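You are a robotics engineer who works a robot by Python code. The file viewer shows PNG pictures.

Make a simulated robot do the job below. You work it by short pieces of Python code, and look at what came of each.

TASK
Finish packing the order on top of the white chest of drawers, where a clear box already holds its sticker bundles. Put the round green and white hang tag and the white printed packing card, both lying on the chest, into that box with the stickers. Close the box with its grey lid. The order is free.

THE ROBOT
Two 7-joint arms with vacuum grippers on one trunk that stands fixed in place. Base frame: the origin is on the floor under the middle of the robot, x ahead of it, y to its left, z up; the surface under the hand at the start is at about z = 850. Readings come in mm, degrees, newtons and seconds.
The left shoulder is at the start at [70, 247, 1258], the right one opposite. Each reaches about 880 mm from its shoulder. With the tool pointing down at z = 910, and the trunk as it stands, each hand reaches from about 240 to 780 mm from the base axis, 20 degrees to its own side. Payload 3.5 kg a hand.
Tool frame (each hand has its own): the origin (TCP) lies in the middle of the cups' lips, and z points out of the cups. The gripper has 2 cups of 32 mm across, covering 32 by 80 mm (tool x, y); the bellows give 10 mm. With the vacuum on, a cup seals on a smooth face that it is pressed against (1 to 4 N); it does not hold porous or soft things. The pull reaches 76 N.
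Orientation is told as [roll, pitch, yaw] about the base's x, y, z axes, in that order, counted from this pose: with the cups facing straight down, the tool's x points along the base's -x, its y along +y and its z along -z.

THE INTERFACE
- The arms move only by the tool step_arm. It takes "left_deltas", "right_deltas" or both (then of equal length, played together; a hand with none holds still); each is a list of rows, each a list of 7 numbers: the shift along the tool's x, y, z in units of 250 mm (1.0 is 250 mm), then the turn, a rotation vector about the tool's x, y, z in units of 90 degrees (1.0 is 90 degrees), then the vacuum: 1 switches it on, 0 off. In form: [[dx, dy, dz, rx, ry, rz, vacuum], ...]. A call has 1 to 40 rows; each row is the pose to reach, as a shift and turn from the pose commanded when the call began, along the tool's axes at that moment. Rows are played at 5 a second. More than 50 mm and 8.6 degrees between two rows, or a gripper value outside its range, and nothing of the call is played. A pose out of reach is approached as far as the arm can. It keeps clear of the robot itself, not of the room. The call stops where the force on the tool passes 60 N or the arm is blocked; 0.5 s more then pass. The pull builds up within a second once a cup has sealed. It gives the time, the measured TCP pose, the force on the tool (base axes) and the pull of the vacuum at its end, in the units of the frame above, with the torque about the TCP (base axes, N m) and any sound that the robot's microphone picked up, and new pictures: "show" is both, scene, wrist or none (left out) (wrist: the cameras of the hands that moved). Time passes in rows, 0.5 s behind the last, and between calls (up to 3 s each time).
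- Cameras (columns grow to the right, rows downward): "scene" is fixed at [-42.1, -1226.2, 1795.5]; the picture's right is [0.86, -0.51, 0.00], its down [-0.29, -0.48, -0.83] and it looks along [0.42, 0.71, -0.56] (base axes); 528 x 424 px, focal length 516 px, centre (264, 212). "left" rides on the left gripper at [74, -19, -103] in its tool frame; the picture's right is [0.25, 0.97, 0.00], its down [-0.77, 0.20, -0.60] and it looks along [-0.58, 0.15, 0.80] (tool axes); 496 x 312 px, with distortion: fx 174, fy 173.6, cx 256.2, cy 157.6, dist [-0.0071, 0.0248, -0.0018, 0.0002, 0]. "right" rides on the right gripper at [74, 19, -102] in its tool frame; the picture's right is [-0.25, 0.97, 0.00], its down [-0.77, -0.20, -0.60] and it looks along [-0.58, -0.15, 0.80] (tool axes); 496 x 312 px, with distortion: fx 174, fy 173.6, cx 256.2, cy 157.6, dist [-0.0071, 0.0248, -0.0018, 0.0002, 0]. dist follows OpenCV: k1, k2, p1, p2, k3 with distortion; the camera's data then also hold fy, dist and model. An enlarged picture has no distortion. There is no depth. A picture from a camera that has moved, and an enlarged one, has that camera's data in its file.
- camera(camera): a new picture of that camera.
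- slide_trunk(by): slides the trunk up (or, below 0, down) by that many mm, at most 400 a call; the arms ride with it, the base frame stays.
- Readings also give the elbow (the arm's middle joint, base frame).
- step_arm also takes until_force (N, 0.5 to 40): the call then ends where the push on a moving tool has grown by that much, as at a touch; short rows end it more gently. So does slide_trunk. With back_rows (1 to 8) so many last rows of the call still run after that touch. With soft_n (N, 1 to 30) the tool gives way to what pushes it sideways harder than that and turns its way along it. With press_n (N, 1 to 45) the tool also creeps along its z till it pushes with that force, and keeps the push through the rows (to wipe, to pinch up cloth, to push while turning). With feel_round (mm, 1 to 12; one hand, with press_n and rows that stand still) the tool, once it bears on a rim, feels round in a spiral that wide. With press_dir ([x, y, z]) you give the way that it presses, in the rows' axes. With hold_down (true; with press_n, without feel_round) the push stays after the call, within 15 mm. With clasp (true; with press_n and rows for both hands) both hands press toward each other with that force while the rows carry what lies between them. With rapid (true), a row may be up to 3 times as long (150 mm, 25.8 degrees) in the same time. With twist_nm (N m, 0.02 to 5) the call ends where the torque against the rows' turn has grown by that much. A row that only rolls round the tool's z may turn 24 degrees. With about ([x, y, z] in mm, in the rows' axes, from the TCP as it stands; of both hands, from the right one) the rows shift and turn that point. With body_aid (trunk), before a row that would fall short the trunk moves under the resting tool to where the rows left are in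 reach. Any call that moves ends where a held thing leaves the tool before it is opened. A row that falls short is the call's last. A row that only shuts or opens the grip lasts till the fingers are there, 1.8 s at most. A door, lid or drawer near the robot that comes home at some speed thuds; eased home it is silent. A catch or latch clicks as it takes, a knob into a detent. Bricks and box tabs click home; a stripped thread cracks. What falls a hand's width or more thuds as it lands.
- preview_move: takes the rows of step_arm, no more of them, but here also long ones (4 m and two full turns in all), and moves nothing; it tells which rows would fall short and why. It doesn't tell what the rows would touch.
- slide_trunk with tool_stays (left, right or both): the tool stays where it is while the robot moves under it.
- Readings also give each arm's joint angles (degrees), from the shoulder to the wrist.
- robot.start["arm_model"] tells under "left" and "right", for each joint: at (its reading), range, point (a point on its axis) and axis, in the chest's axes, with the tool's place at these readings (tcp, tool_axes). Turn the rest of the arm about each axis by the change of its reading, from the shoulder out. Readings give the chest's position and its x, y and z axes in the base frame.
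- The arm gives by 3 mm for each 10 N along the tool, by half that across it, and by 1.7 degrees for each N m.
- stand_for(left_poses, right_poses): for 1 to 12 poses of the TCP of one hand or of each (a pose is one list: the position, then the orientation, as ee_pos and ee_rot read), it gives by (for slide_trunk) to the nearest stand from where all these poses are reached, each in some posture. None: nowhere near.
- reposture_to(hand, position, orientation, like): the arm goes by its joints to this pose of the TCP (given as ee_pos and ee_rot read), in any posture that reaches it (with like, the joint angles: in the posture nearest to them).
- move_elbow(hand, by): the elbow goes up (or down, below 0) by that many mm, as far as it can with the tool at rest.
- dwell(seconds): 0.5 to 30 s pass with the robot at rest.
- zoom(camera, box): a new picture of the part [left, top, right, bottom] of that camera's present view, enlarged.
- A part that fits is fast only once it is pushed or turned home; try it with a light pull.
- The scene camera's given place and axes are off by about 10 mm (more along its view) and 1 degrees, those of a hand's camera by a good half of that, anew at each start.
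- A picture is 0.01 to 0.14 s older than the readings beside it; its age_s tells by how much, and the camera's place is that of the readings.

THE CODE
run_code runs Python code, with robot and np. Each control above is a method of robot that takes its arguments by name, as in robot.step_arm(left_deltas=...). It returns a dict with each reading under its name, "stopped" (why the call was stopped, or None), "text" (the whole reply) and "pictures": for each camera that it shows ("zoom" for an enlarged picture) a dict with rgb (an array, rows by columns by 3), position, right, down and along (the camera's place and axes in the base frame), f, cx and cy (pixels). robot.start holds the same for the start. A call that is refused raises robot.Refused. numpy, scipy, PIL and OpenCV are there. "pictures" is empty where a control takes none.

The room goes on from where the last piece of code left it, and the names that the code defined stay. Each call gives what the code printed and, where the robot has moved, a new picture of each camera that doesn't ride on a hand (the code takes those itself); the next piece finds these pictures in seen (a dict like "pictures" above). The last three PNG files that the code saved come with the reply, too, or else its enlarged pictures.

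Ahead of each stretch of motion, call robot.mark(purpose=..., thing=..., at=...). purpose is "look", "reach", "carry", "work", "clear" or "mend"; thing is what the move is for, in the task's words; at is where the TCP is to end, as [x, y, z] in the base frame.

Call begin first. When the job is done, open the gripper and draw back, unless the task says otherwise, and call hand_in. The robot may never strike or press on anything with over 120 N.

Request:
begin()

```text
The code runs in /workdir/runs/start0.
time_s: 0.0
left_ee_pos: [520.0, 49.2, 1385.6]
left_ee_rot: [0.2, 0.0, -0.1]
left_wrist_force: [0.0, -0.7, -0.7]
left_torque: [-0.01, 0.01, 0.01]
left_pull: 0.0
left_joint angles: [160.8, -8.4, 21.1, 75.1, -4.9, -83.9, 27.5]
left_elbow: [213.8, 181.6, 1579.3]
right_ee_pos: [469.7, -427.4, 1331.8]
right_ee_rot: [0.0, 0.0, 0.0]
right_wrist_force: [0.0, -0.3, 0.2]
right_torque: [-0.02, -0.02, -0.03]
right_pull: 0.0
right_joint angles: [162.4, -1.0, -39.3, 93.4, -36.0, -69.7, -3.4]
right_elbow: [200.2, -258.7, 1590.2]
trunk travel left (down, up): [-754.0, 86.0]
chest position: [-0.7, 0.6, 1258.0]
chest axes: [[1.0, 0.0, -0.0001], [0.0, 1.0, 0.0001], [0.0001, -0.0001, 1.0]]
at 0 s; pictures: scene
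```

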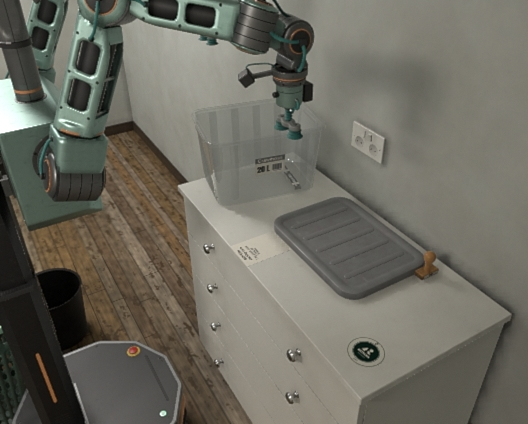

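```python
from PIL import Image
import cv2
print(robot.start.keys())
for k,v in robot.start.items():
    if k not in ('pictures',): print(k, v)
def save(p,name,scale=1):
    im=Image.fromarray(p['rgb'])
    if scale!=1: im=im.resize((int(im.width*scale),int(im.height*scale)),Image.LANCZOS)
    im.save(name)
S=robot.camera(camera='scene')['pictures']['scene']
L=robot.camera(camera='left')['pictures']['left']
R=robot.camera(camera='right')['pictures']['right']
print({k:v for k,v in L.items() if k!='rgb'})
save(S,'s.png',2);save(L,'l.png',2);save(R,'r.png',2)
```

```text
dict_keys(['stopped', 'text', 'time_s', 'left_ee_pos', 'left_ee_rot', 'left_wrist_force', 'left_torque', 'left_pull', 'left_joint angles', 'left_elbow', 'right_ee_pos', 'right_ee_rot', 'right_wrist_force', 'right_torque', 'right_pull', 'right_joint angles', 'right_elbow', 'trunk travel left (down, up)', 'chest position', 'chest axes', 'pictures', 'arm_model'])
stopped None
text time_s: 0.0
left_ee_pos: [520.0, 49.2, 1385.6]
left_ee_rot: [0.2, 0.0, -0.1]
left_wrist_force: [0.0, -0.7, -0.7]
left_torque: [-0.01, 0.01, 0.01]
left_pull: 0.0
left_joint angles: [160.8, -8.4, 21.1, 75.1, -4.9, -83.9, 27.5]
left_elbow: [213.8, 181.6, 1579.3]
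right_ee_pos: [469.7, -427.4, 1331.8]
right_ee_rot: [0.0, 0.0, 0.0]
right_wrist_force: [0.0, -0.3, 0.2]
right_torque: [-0.02, -0.02, -0.03]
right_pull: 0.0
right_joint angles: [162.4, -1.0, -39.3, 93.4, -36.0, -69.7, -3.4]
right_elbow: [200.2, -258.7, 1590.2]
trunk travel left (down, up): [-754.0, 86.0]
chest position: [-0.7, 0.6, 1258.0]
chest axes: [[1.0, 0.0, -0.0001], [0.0, 1.0, 0.0001], [0.0001, -0.0001, 1.0]]
time_s 0.0
left_ee_pos [520.0, 49.2, 1385.6]
left_ee_rot [0.2, 0.0, -0.1]
left_wrist_force [0.0, -0.7, -0.7]
left_torque [-0.01, 0.01, 0.01]
left_pull 0.0
left_joint angles [160.8, -8.4, 21.1, 75.1, -4.9, -83.9, 27.5]
left_elbow [213.8, 181.6, 1579.3]
right_ee_pos [469.7, -427.4, 1331.8]
right_ee_rot [0.0, 0.0, 0.0]
right_wrist_force [0.0, -0.3, 0.2]
right_torque [-0.02, -0.02, -0.03]
right_pull 0.0
right_joint angles [162.4, -1.0, -39.3, 93.4, -36.0, -69.7, -3.4]
right_elbow [200.2, -258.7, 1590.2]
trunk travel left (down, up) [-754.0, 86.0]
chest position [-0.7, 0.6, 1258.0]
chest axes [[1.0, 0.0, -0.0001], [0.0, 1.0, 0.0001], [0.0001, -0.0001, 1.0]]
arm_model {'left': {'at': [160.77, -8.41, 21.07, 75.13, -4.92, -83.94, 27.48], 'range': [[-66.0, 170.0], [-23.0, 147.0], [-147.0, 147.0], [2.0, 144.0], [-84.0, 84.0], [-115.0, 115.0], [-172.0, 172.0]], 'point': [[69.8, 174.3, 0.1], [69.8, 246.9, 0.1], [104.7, 231.2, 100.2], [213.0, 183.6, 322.7], [451.1, 84.4, 326.6], [519.6, 48.7, 318.4], [519.7, 48.8, 263.4]], 'axis': [[0.0, -1.0, 0.0001], [-0.9442, 0.0, 0.3293], [-0.3257, 0.1462, -0.9341], [0.3844, 0.9231, 0.0104], [0.0932, -0.05, 0.9944], [-0.4617, -0.887, -0.0013], [-0.0004, -0.0013, 1.0]], 'slides': [False, False, False, False, False, False, False], 'tcp': [519.7, 49.0, 128.4], 'tool_axes': [[-1.0, 0.0003, -0.0004], [0.0003, 1.0, 0.0013], [0.0004, 0.0013,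 -1.0]]}, 'right': {'at': [162.42, -0.96, -39.28, 93.43, -36.04, -69.71, -3.4], 'range': [[-66.0, 170.0], [-23.0, 147.0], [-147.0, 147.0], [2.0, 144.0], [-84.0, 84.0], [-115.0, 115.0], [-172.0, 172.0]], 'point': [[69.8, -174.1, 0.1], [69.8, -246.6, 0.1], [102.2, -244.8, 102.3], [200.7, -260.2, 333.7], [396.3, -422.9, 291.1], [469.0, -427.3, 264.2], [469.1, -427.3, 209.2]], 'axis': [[0.0, -1.0, 0.0001], [0.9533, 0.0, -0.302], [0.3019, 0.0169, 0.9532], [0.5996, 0.774, -0.2036], [-0.3458, 0.021, -0.9381], [-0.0601, -0.9982, -0.0002], [0.0004, 0.0002, -1.0]], 'slides': [False, False, False, False, False, False, False], 'tcp': [469.1, -427.2, 74.2], 'tool_axes': [[-1.0, 0.0008, -0.0004], [0.0008, 1.0, 0.0002], [0.0004, 0.0002, -1.0]]}}
{'position': array([ 446.5,   29.2, 1488.5]), 'right': array([-0.2545,  0.9671,  0.0013]), 'down': array([0.7704, 0.202 , 0.6047]), 'along': array([ 0.5845,  0.1549, -0.7964]), 'f': 174.0, 'cx': 256.2, 'cy': 157.6, 'fy': 173.6, 'dist': array([-0.0071,  0.0248, -0.0018,  0.0002,  0.    ]), 'model': 'radial', 'age_s': 0.03}
at 0 s; pictures: s.png, l.png, r.png
```

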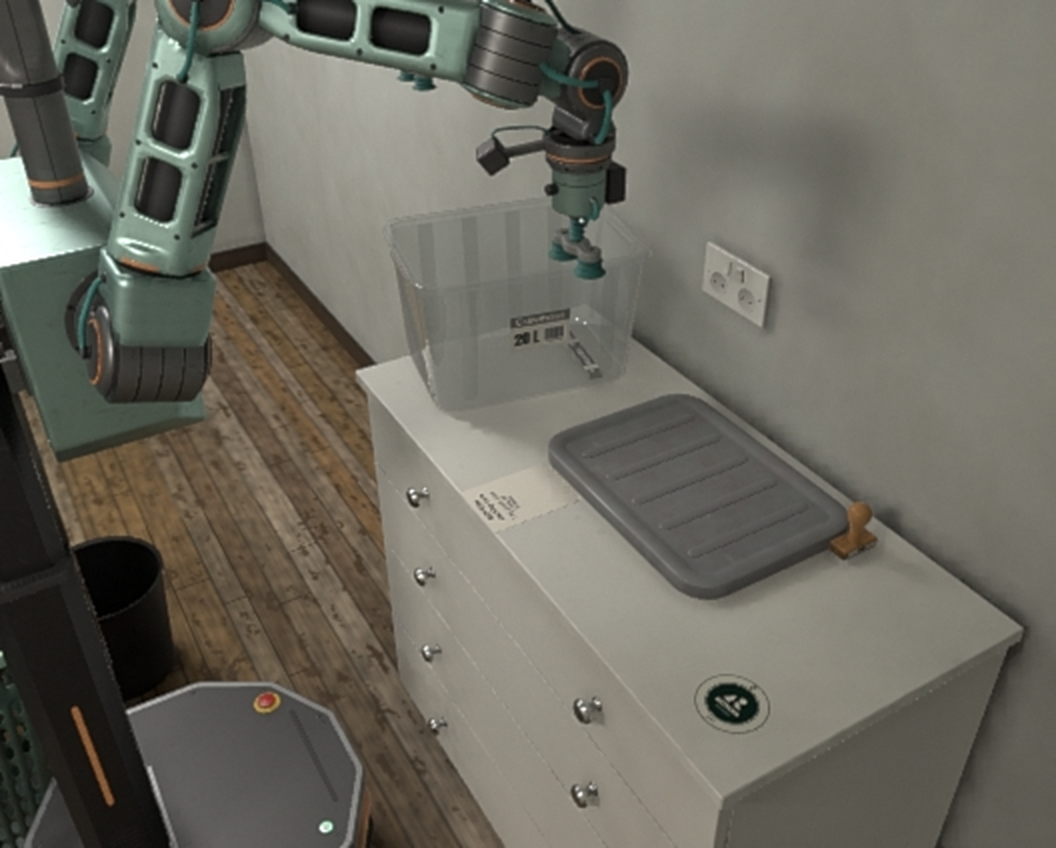

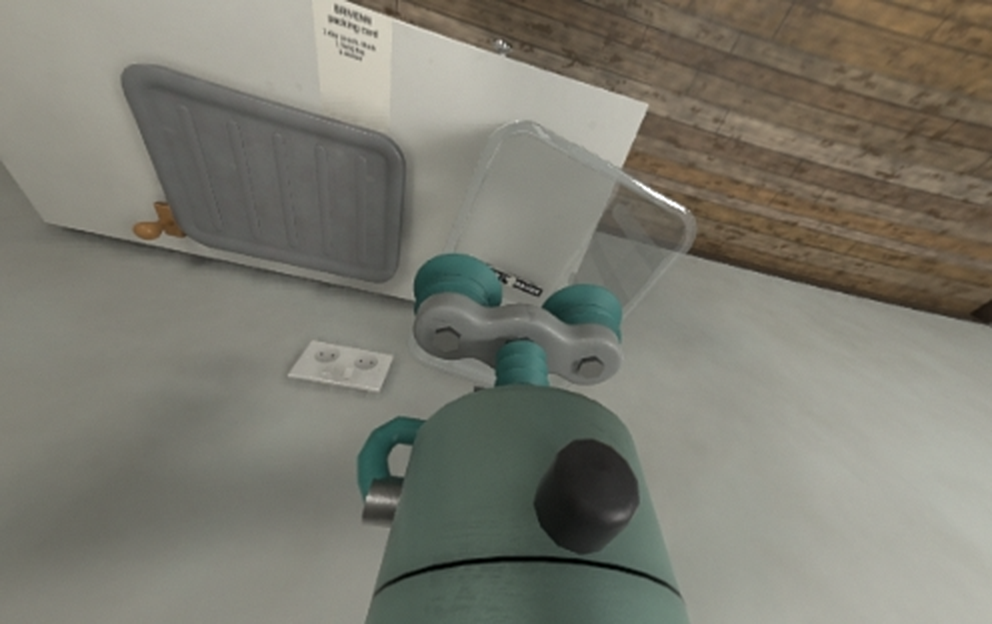

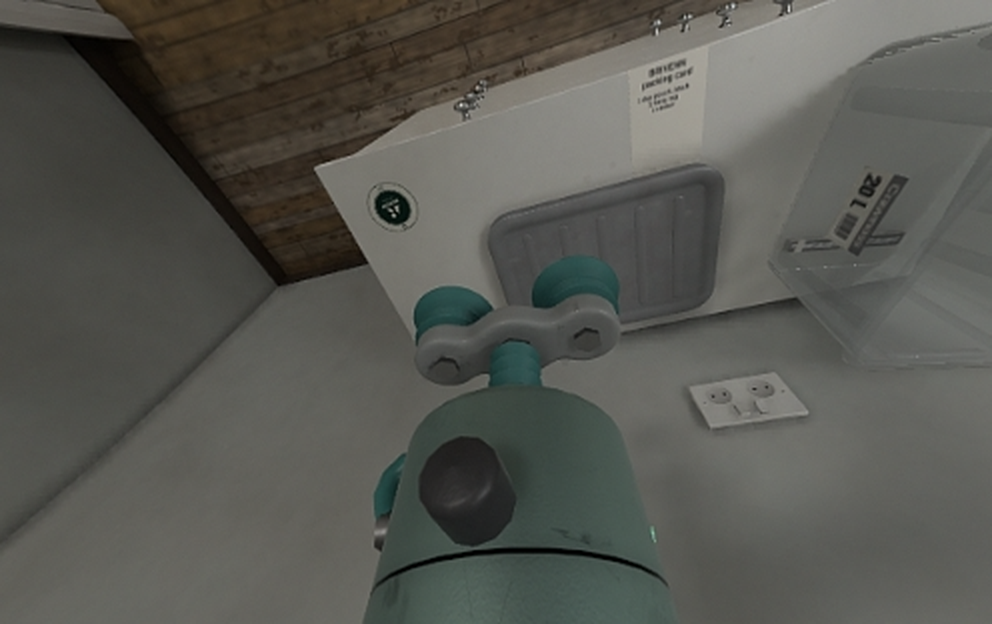

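```python
def zoom(cam,box,name=None):
    z=robot.zoom(camera=cam,box=box)['pictures']['zoom']
    if name: save(z,name)
    return z
Z1=zoom('scene',[220,190,320,280],'z1.png')
Z2=zoom('scene',[180,85,340,220],'z2.png')
Z3=zoom('scene',[330,320,400,380],'z3.png')
print(Z1['rgb'].shape,{k:v for k,v in Z1.items() if k!='rgb'})
print({k:v for k,v in S.items() if k!='rgb'})
```

```text
(424, 528, 3) {'position': array([  -42.1, -1226.2,  1795.5]), 'right': array([ 0.8593, -0.5115,  0.    ]), 'down': array([-0.2872, -0.4826, -0.8274]), 'along': array([ 0.4232,  0.711 , -0.5616]), 'f': 2433.3, 'cx': 235.7, 'cy': 103.6, 'age_s': 0.082}
{'position': array([  -42.1, -1226.2,  1795.5]), 'right': array([ 0.8593, -0.5115,  0.    ]), 'down': array([-0.2872, -0.4826, -0.8274]), 'along': array([ 0.4232,  0.711 , -0.5616]), 'f': 516.5, 'cx': 264.0, 'cy': 212.0, 'age_s': 0.082}
at 0 s; pictures: z1.png, z2.png, z3.png
```

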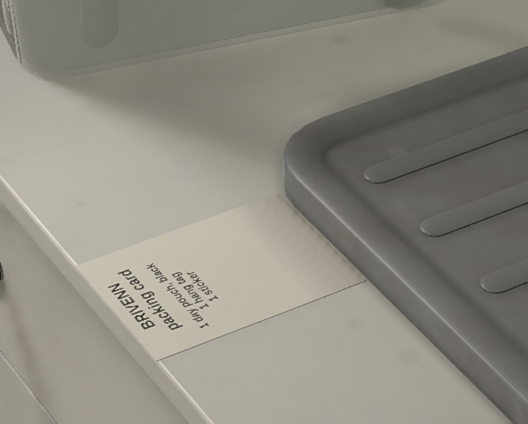

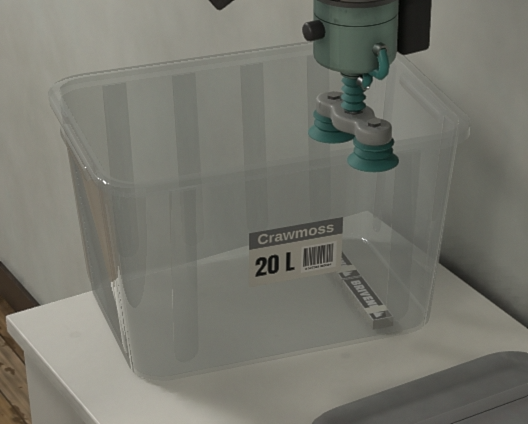

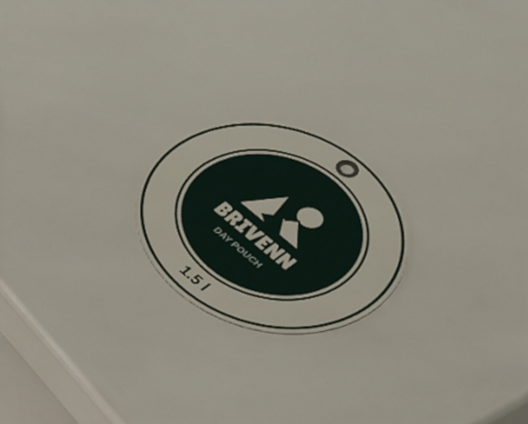

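```python
def ray(p,u,v):
    if 'dist' in p and p.get('dist') is not None:
        K=np.array([[p['f'],0,p['cx']],[0,p.get('fy',p['f']),p['cy']],[0,0,1]])
        x,y=cv2.undistortPoints(np.array([[[u,v]]],float),K,np.array(p['dist']))[0,0]
    else:
        x=(u-p['cx'])/p['f'];y=(v-p['cy'])/p.get('fy',p['f'])
    d=x*np.array(p['right'])+y*np.array(p['down'])+np.array(p['along'])
    return np.array(p['position'],float),d/np.linalg.norm(d)
def onz(p,u,v,z):
    o,d=ray(p,u,v); return o+d*(z-o[2])/d[2]
def tri(*obs):
    A=np.zeros((3,3));b=np.zeros(3);rs=[ray(*o) for o in obs]
    for o,d in rs:
        M=np.eye(3)-np.outer(d,d);A+=M;b+=M@o
    X=np.linalg.solve(A,b)
    return X,[round(float(np.linalg.norm(np.cross(X-o,d))),1) for o,d in rs]
def proj(p,X):
    X=np.atleast_2d(X)-np.array(p['position'])
    c=np.stack([X@np.array(p['right']),X@np.array(p['down']),X@np.array(p['along'])],1)
    if 'dist' in p and p.get('dist') is not None:
        K=np.array([[p['f'],0,p['cx']],[0,p.get('fy',p['f']),p['cy']],[0,0,1]])
        return cv2.projectPoints(c,np.zeros(3),np.zeros(3),K,np.array(p['dist']))[0][:,0]
    return np.stack([p['cx']+p['f']*c[:,0]/c[:,2],p['cy']+p.get('fy',p['f'])*c[:,1]/c[:,2]],1)
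np.set_printoptions(precision=1,suppress=True)
ZL1=zoom('left',[50,0,220,150]);save(ZL1,'z1.png',2)
ZL2=zoom('left',[195,40,365,200]);save(ZL2,'z2.png',2)
ZR1=zoom('right',[235,15,385,170]);save(ZR1,'z3.png',2)
print(ZL1['rgb'].shape)
print('tag',tri((S,366,351.5),(R,196.5,103.5)))
print('corner near right', tri((S,361,400),(R,157.5,83.5)))
print('corner near left', tri((S,178.5,186),(L,324,51.5)))
print('corner far right', tri((S,511.5,314),(L,22.5,111)))
```

```text
(312, 496, 3)
tag (array([ 555.8, -657.1,  865.9]), [11.0, 11.0])
corner near right (array([ 467.6, -748.2,  860.6]), [9.9, 9.9])
corner near left (array([469.7, 237.9, 872.9]), [15.0, 15.0])
corner far right (array([ 950. , -745.6,  847.7]), [17.5, 17.5])
at 0 s; pictures: z1.png, z2.png, z3.png
```

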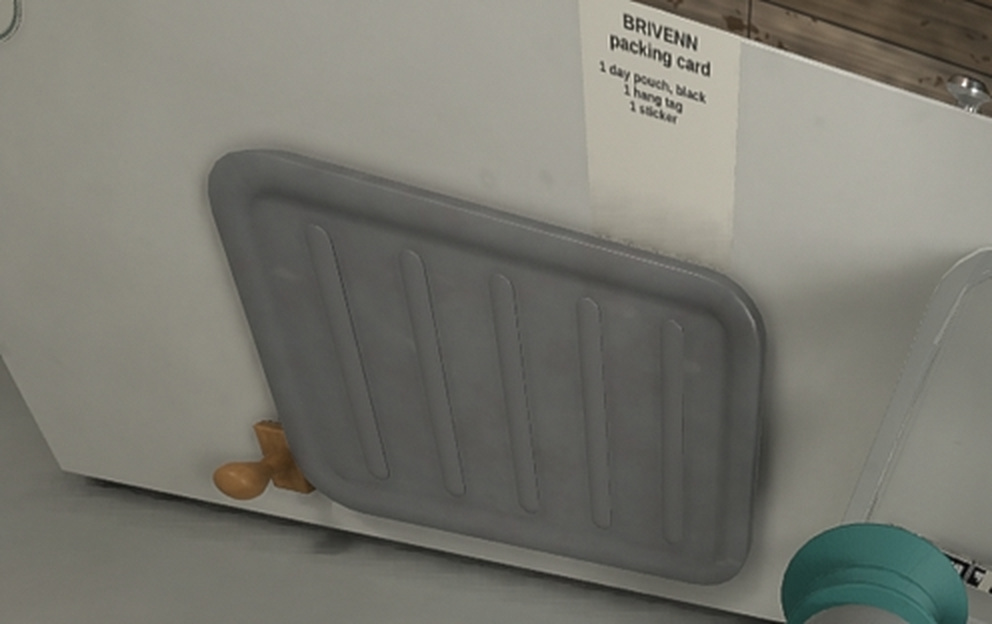

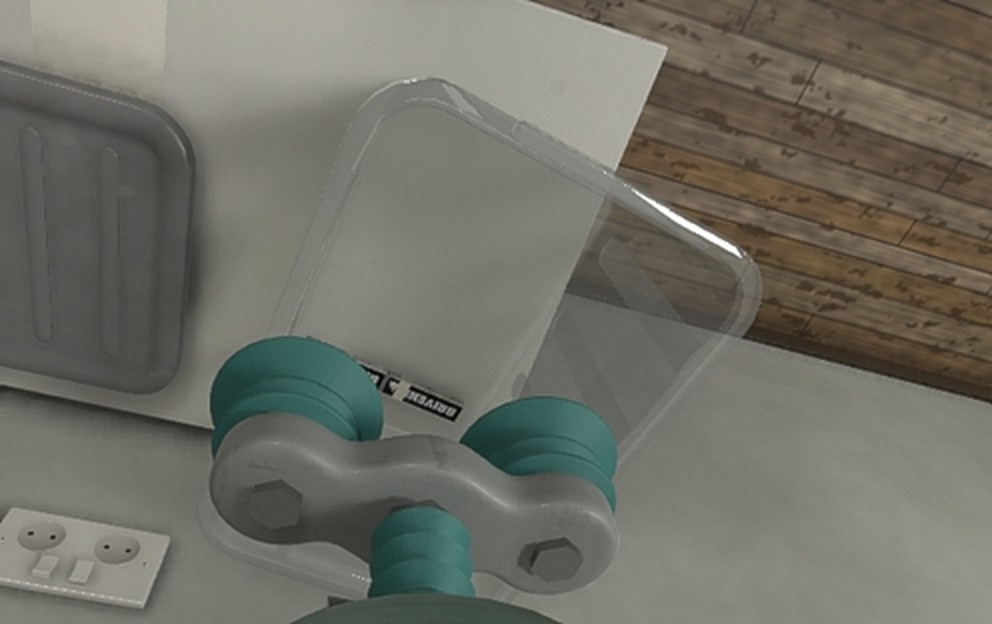

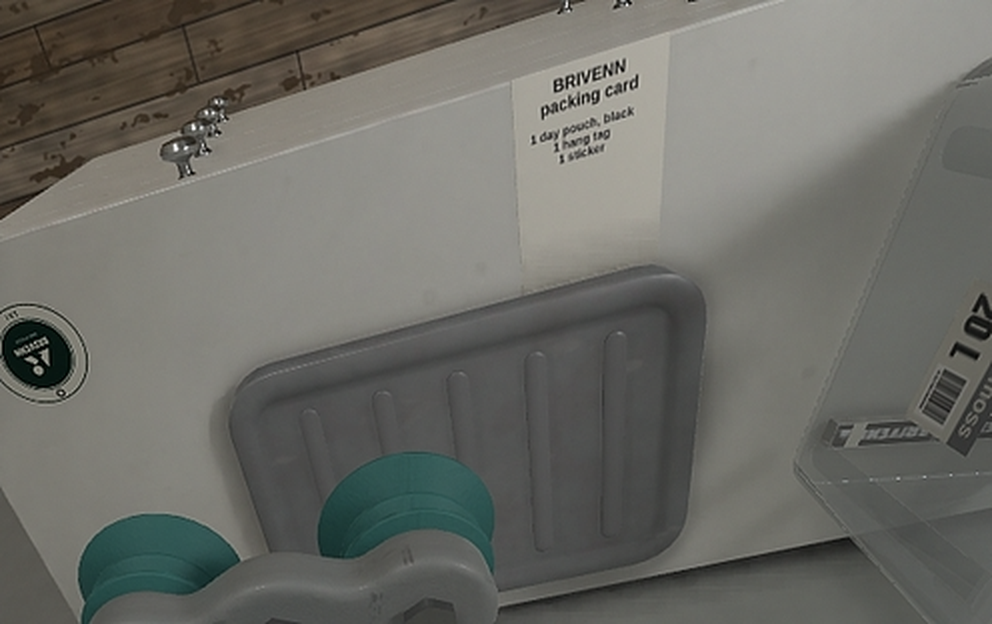

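```python
import time
def tiles(cam,region=None,k=5):
    W,H=(528,424) if cam=='scene' else (496,312)
    if region is None: region=[0,0,W,H]
    w,h=W/k,H/k
    nx=max(1,int(np.ceil((region[2]-region[0]-w)/(w*0.85)))+1); ny=max(1,int(np.ceil((region[3]-region[1]-h)/(h*0.85)))+1)
    out=[]
    for x in np.linspace(region[0],max(region[0],region[2]-w),nx):
        for y in np.linspace(region[1],max(region[1],region[3]-h),ny):
            out.append(zoom(cam,[int(round(x)),int(round(y)),min(W,int(round(x+w))),min(H,int(round(y+h)))]))
    return out
t=time.time()
TS=tiles('scene',[170,20,528,424]);TL=tiles('left',[0,0,370,215],4);TR=tiles('right',[140,0,496,230],4)
print(len(TS),len(TL),len(TR),time.time()-t)
print({k:v for k,v in TL[0].items() if k!='rgb'})
from scipy.spatial.transform import Rotation as Rot
def corr(p,c):
    # c=(dpos,rotvec) in base axes
    if c is None: return p
    q=dict(p);Rm=Rot.from_rotvec(c[3:6]).as_matrix()
    q['position']=np.array(p['position'])+c[:3]
    for k in('right','down','along'):q[k]=Rm@np.array(p[k])
    return q
def sample(T,X,c=None):
    sh=X.shape[:2];P=X.reshape(-1,3)
    out=np.zeros(sh+(3,),np.uint8);best=np.full(sh,-1.0)
    for p in T:
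        p=corr(p,c);H,W=p['rgb'].shape[:2]
        uv=proj(p,P).reshape(sh+(2,)).astype(np.float32)
        dep=((P-p['position'])@p['along']).reshape(sh)
        m=np.minimum(np.minimum(uv[...,0],W-1-uv[...,0]),np.minimum(uv[...,1],H-1-uv[...,1]))
        ok=(m>best)&(m>=0)&(dep>0)
        if not ok.any(): continue
        im=cv2.remap(p['rgb'],uv[...,0],uv[...,1],cv2.INTER_LINEAR)
        out[ok]=im[ok];best[ok]=m[ok]
    return out
from PIL import ImageDraw
def top(T,z,xr,yr,s=1,c=None,grid=50,gain=None):
    # picture: up=+x, left=+y
    xs=xr[1]-np.arange(int((xr[1]-xr[0])*s))/s; ys=yr[1]-np.arange(int((yr[1]-yr[0])*s))/s
    X=np.stack(list(np.meshgrid(xs,ys,indexing='ij'))+[np.full((len(xs),len(ys)),float(z))],-1)
    a=sample(T,X,c)
    if gain:
        lo,hi=np.percentile(a[a.sum(-1)>0],[gain,100-gain]);a=np.clip((a-lo)/(hi-lo)*255,0,255).astype(np.uint8)
    im=Image.fromarray(a)
    if grid:
        d=ImageDraw.Draw(im)
        for x in np.arange(np.ceil(xr[0]/grid)*grid,xr[1],grid):
            d.text((2,(xr[1]-x)*s-5),str(int(x)),fill=(255,0,0))
            for y in np.arange(np.ceil(yr[0]/grid)*grid,yr[1],grid):
                u,v=(yr[1]-y)*s,(xr[1]-x)*s
                d.line([u-2,v,u+2,v],fill=(255,0,0));d.line([u,v-2,u,v+2],fill=(255,0,0))
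        for y in np.arange(np.ceil(yr[0]/grid)*grid,yr[1],grid): d.text(((yr[1]-y)*s-10,2),str(int(y)),fill=(255,0,0))
    return im
for T,n in((TS,'z1'),(TL,'z2'),(TR,'z3')): top(T,850,(400,1020),(-820,350)).save(n+'.png')
```

```text
24 16 16 21.25510334968567
{'position': array([ 446.5,   29.2, 1488.5]), 'right': array([-0.3,  1. ,  0. ]), 'down': array([0.8, 0.2, 0.6]), 'along': array([ 0.6,  0.2, -0.8]), 'f': 684.0, 'cx': 962.1, 'cy': 597.7, 'age_s': 0.03}
at 0 s; pictures: z1.png, z2.png, z3.png
```

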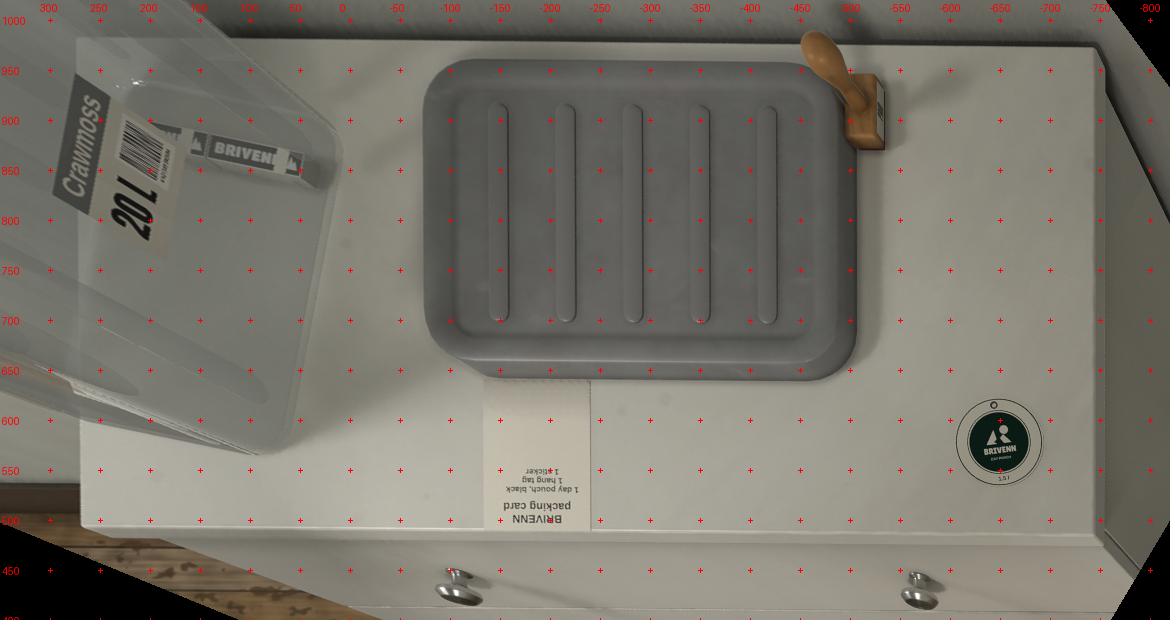

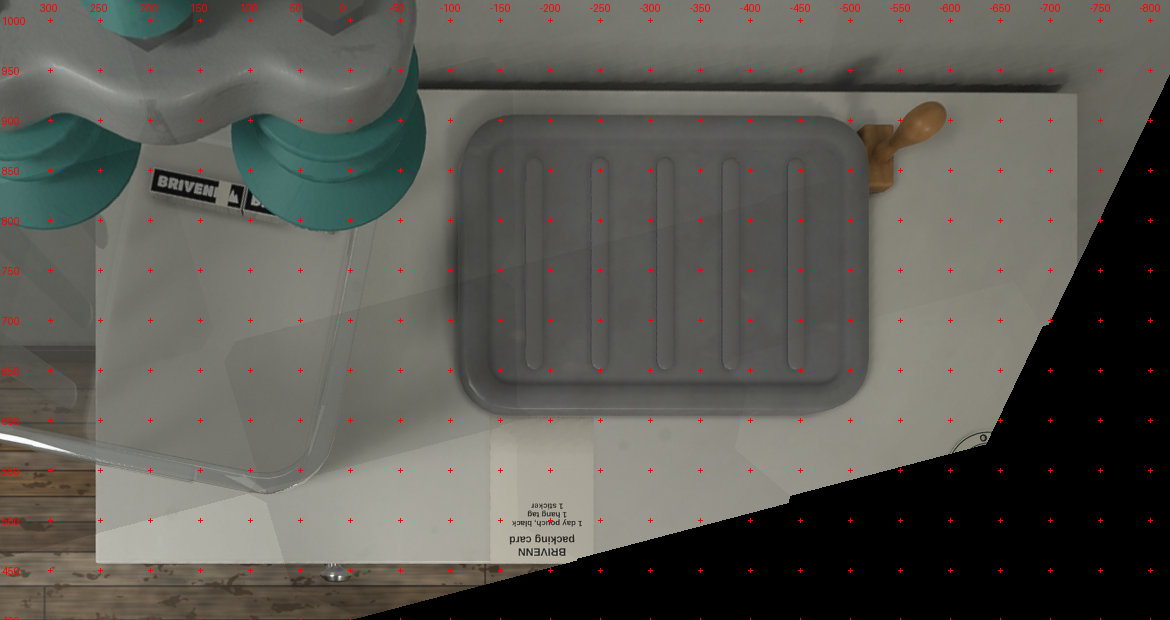

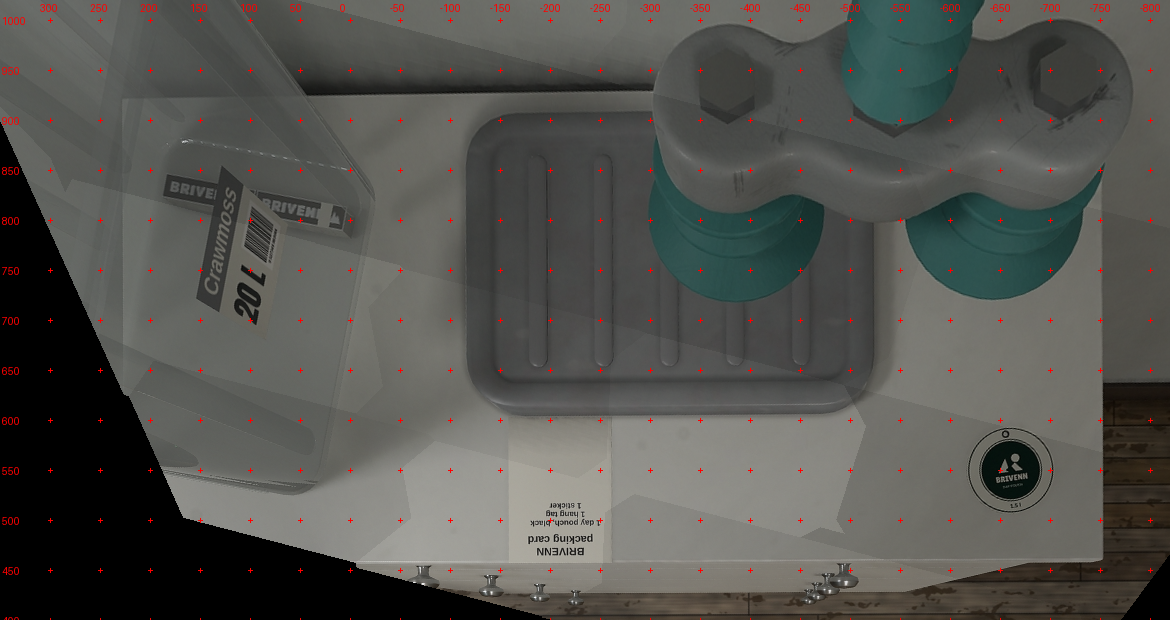

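```python
R0=np.diag([-1.,1,-1])
def Rm(rot): return Rot.from_euler('xyz',rot,degrees=True).as_matrix()@R0
def overlay(p,curves,name,scale=2,c=None,cols=None):
    im=Image.fromarray(p['rgb']).resize((int(p['rgb'].shape[1]*scale),int(p['rgb'].shape[0]*scale)),Image.LANCZOS)
    d=ImageDraw.Draw(im)
    for i,X in enumerate(curves):
        uv=(proj(corr(p,c),X)+0.5)*scale-0.5
        for u,v in uv: d.ellipse([u-0.8,v-0.8,u+0.8,v+0.8],fill=(cols[i] if cols else (255,0,0)))
    if name: im.save(name)
    return im
def cups(pos,rot):
    a=np.linspace(0,2*np.pi,60)
    return [np.array(pos)+np.stack([16*np.cos(a),s*24+16*np.sin(a),0*a],1)@Rm(rot).T for s in(-1,1)]
st=robot.start
ZC_S=zoom('scene',[245,85,333,155]);ZC_L=zoom('left',[195,115,325,197]);ZC_R=zoom('right',[195,115,325,197])
overlay(ZC_S,cups(st['right_ee_pos'],st['right_ee_rot']),'z1.png')
overlay(ZC_L,cups(st['left_ee_pos'],st['left_ee_rot']),'z2.png')
overlay(ZC_R,cups(st['right_ee_pos'],st['right_ee_rot']),'z3.png')
```

```text
at 0 s; pictures: z1.png, z2.png, z3.png
```

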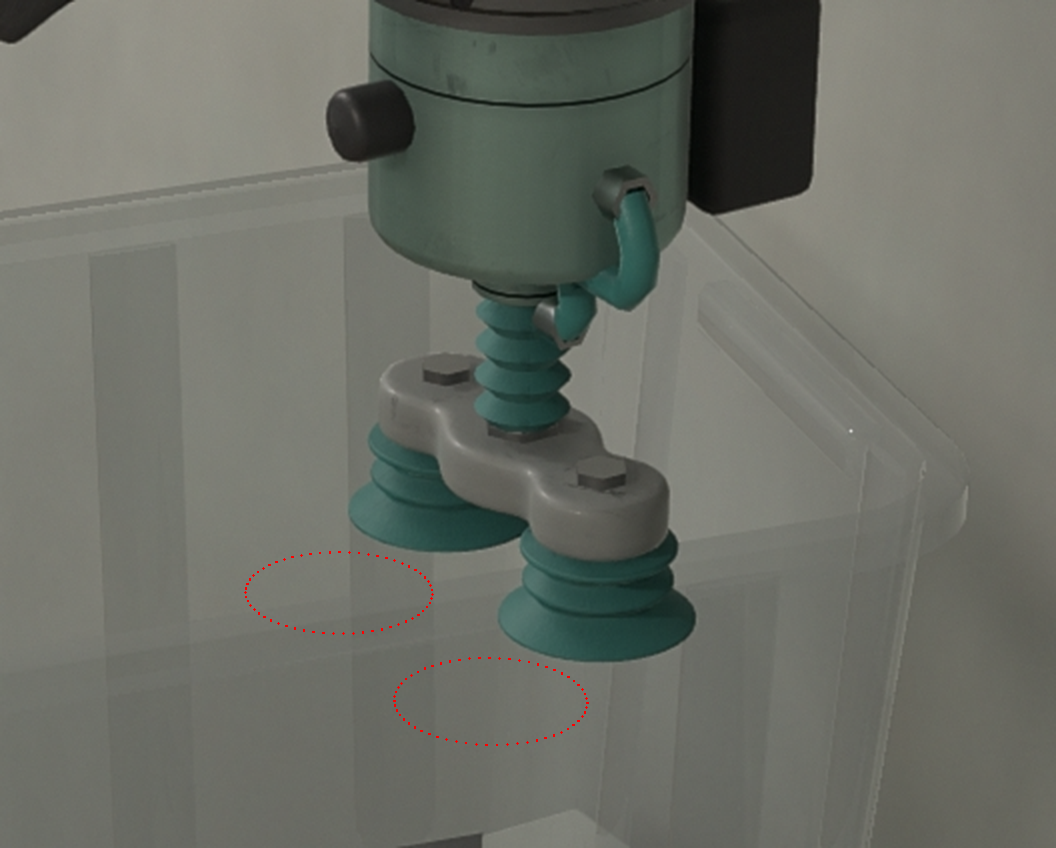

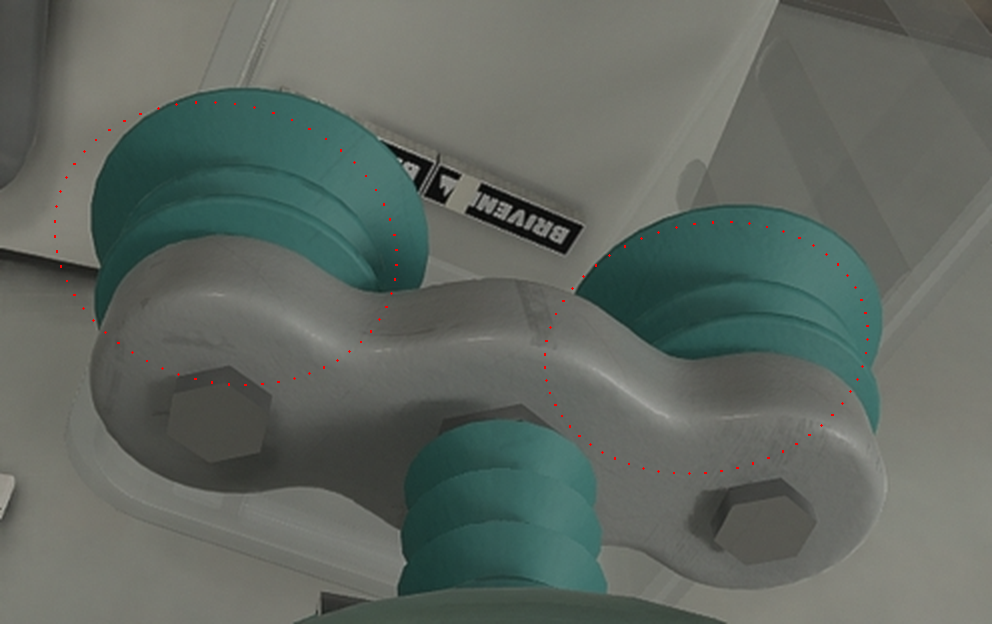

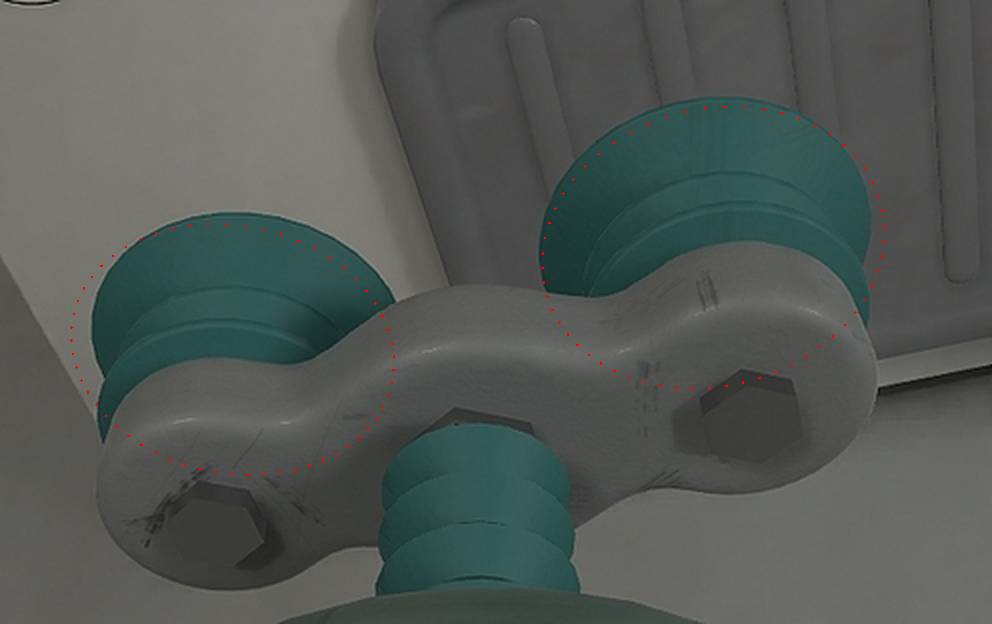

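```python
def uv2(u,v): return np.array([1020-v,350-u,850.])
F={'nl':{'S':(81,526),'L':(96,562)},
'fl':{'S':(77,37),'R':(123,99)},
'fr':{'S':(1094,47),'L':(1077,94)},
'nr':{'S':(1094,532),'R':(1102,559)},
'eye':{'S':(993.5,405),'L':(983.5,438),'R':(1005.5,434)},
'tag':{'S':(999,441.5),'R':(1010.5,470)},
'card':{'S':(537,500),'L':(542,533),'R':(560,533)},
'sm2':{'S':(665,399),'L':(665,434),'R':(683,433)},
'r1f':{'S':(498,103),'L':(534,158),'R':(538,155)},
'r1n':{'S':(499,321),'L':(534,370),'R':(538,366)},
'r5n':{'S':(767,323),'L':(796,370),'R':(801,366)},
'r5f':{'S':(766,106),'L':(795,158)},
}
TT={'S':TS,'L':TL,'R':TR}
def montage(keys,name):
    M=Image.new('RGB',(300*len(keys),900))
    for i,k in enumerate(keys):
        for j,c in enumerate('SLR'):
            if c in F[k]:
                X=uv2(*F[k][c]);im=top(TT[c],850,(X[0]-25,X[0]+25),(X[1]-25,X[1]+25),6,grid=None,gain=0.5)
                d=ImageDraw.Draw(im);d.line([144,150,156,150],fill=(255,0,0));d.line([150,144,150,156],fill=(255,0,0));d.text((2,2),k+c,fill=(255,0,0))
                M.paste(im,(300*i,300*j))
    M.save(name)
ks=list(F);montage(ks[:4],'z1.png');montage(ks[4:8],'z2.png');montage(ks[8:],'z3.png')
```

```text
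at 0 s; pictures: z1.png, z2.png, z3.png
```

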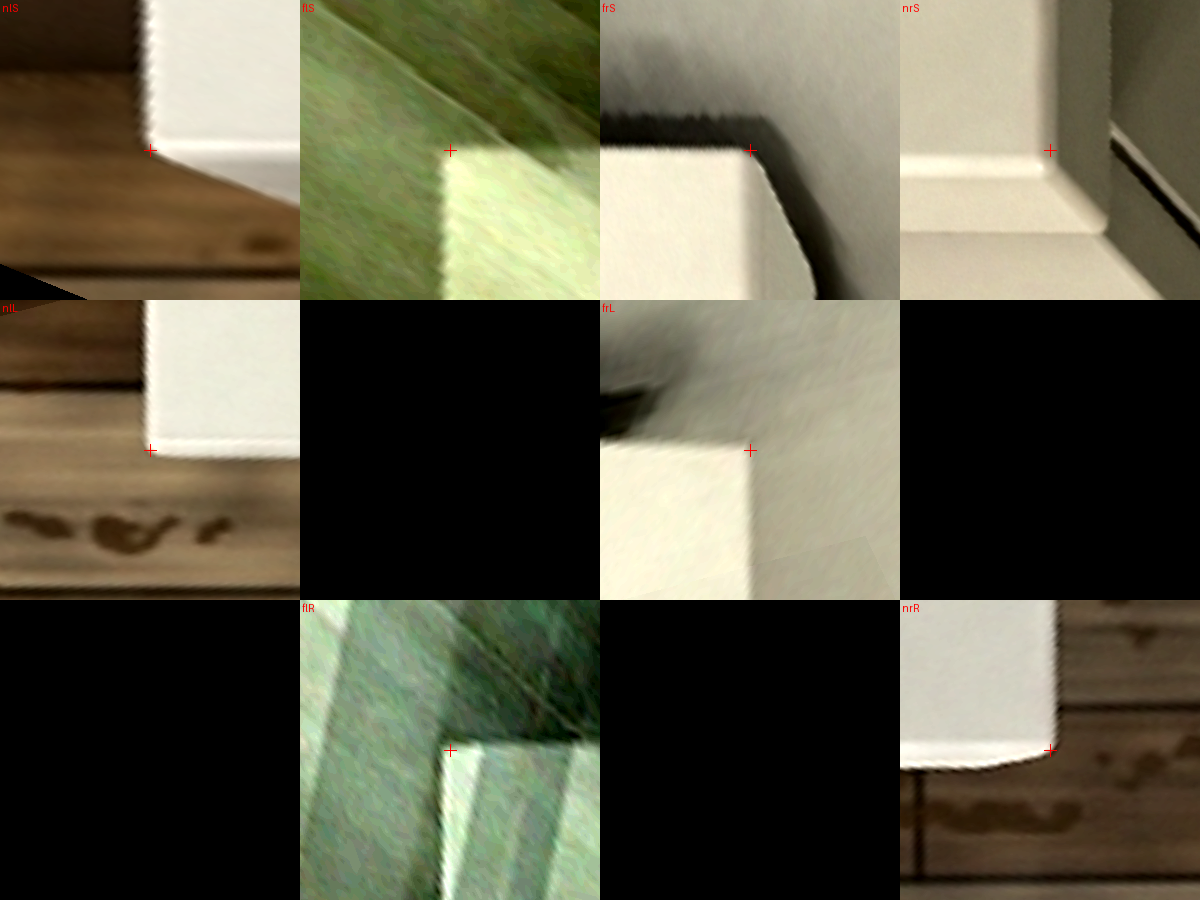

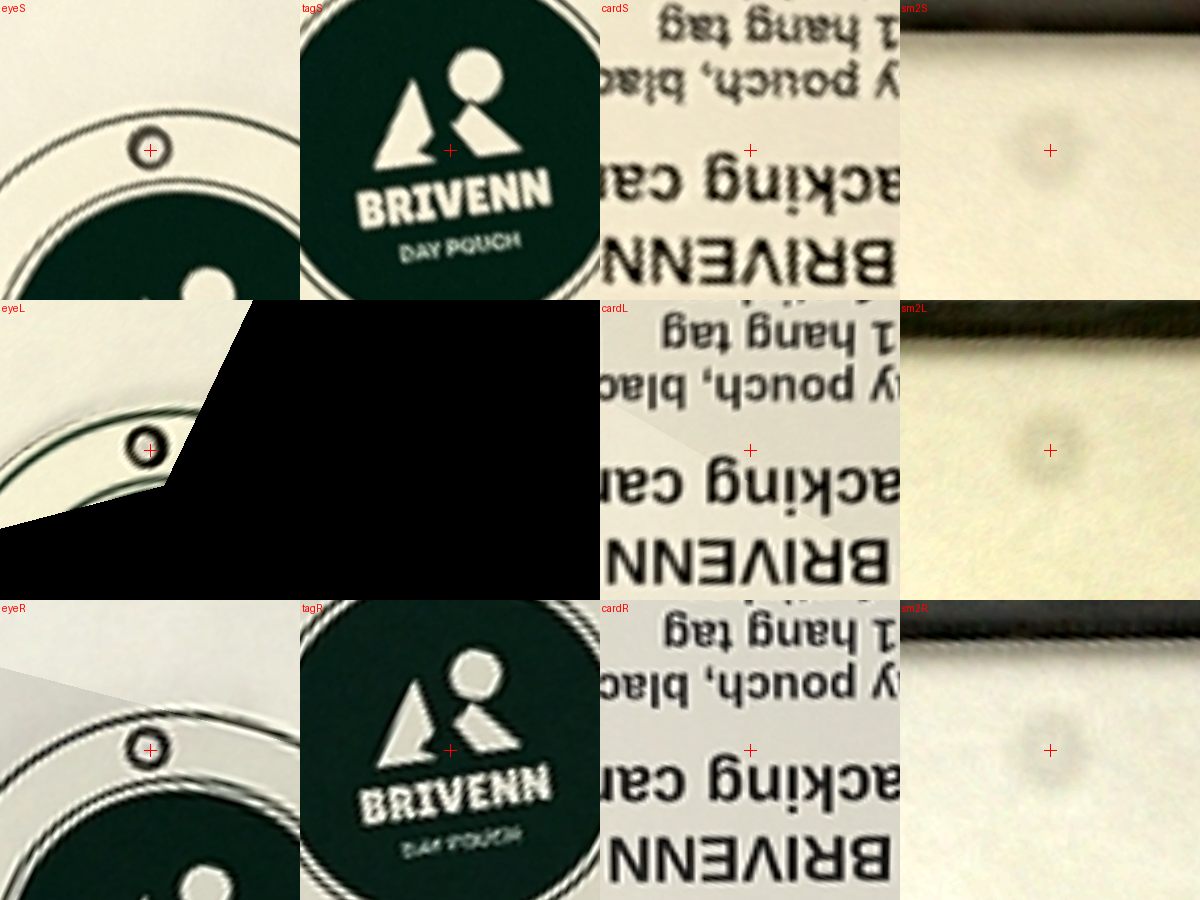

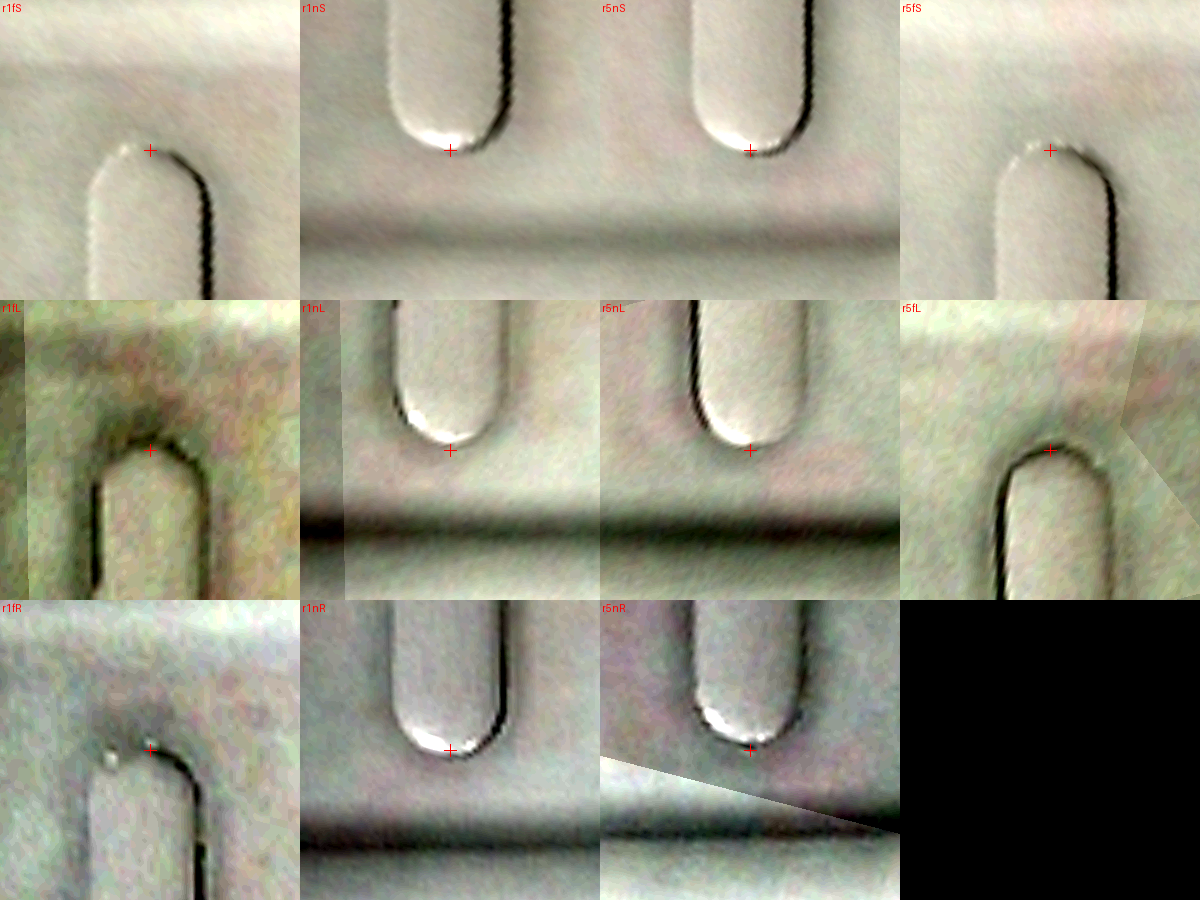

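```python
ZS_s=zoom('scene',[325,108,413,178]);ZL_s=zoom('left',[130,157,213,209]);ZR_s=zoom('right',[333,174,416,226])
ZS_b=zoom('scene',[230,130,318,200]);ZR_b=zoom('right',[385,78,468,130])
def side(ps,name,scale=1):
    ims=[Image.fromarray(p['rgb']) if isinstance(p,dict) else p for p in ps]
    M=Image.new('RGB',(sum(i.width for i in ims),max(i.height for i in ims)));x=0
    for i in ims: M.paste(i,(x,0));x+=i.width
    if scale!=1:M=M.resize((int(M.width*scale),int(M.height*scale)),Image.LANCZOS)
    M.save(name)
side([ZS_s,ZL_s,ZR_s],'z1.png');side([ZS_b,ZR_b],'z2.png')
ZS_lc=zoom('scene',[165,0,253,70])
overlay(ZS_lc,cups(st['left_ee_pos'],st['left_ee_rot']),'z3.png')
```

```text
at 0 s; pictures: z1.png, z2.png, z3.png
```

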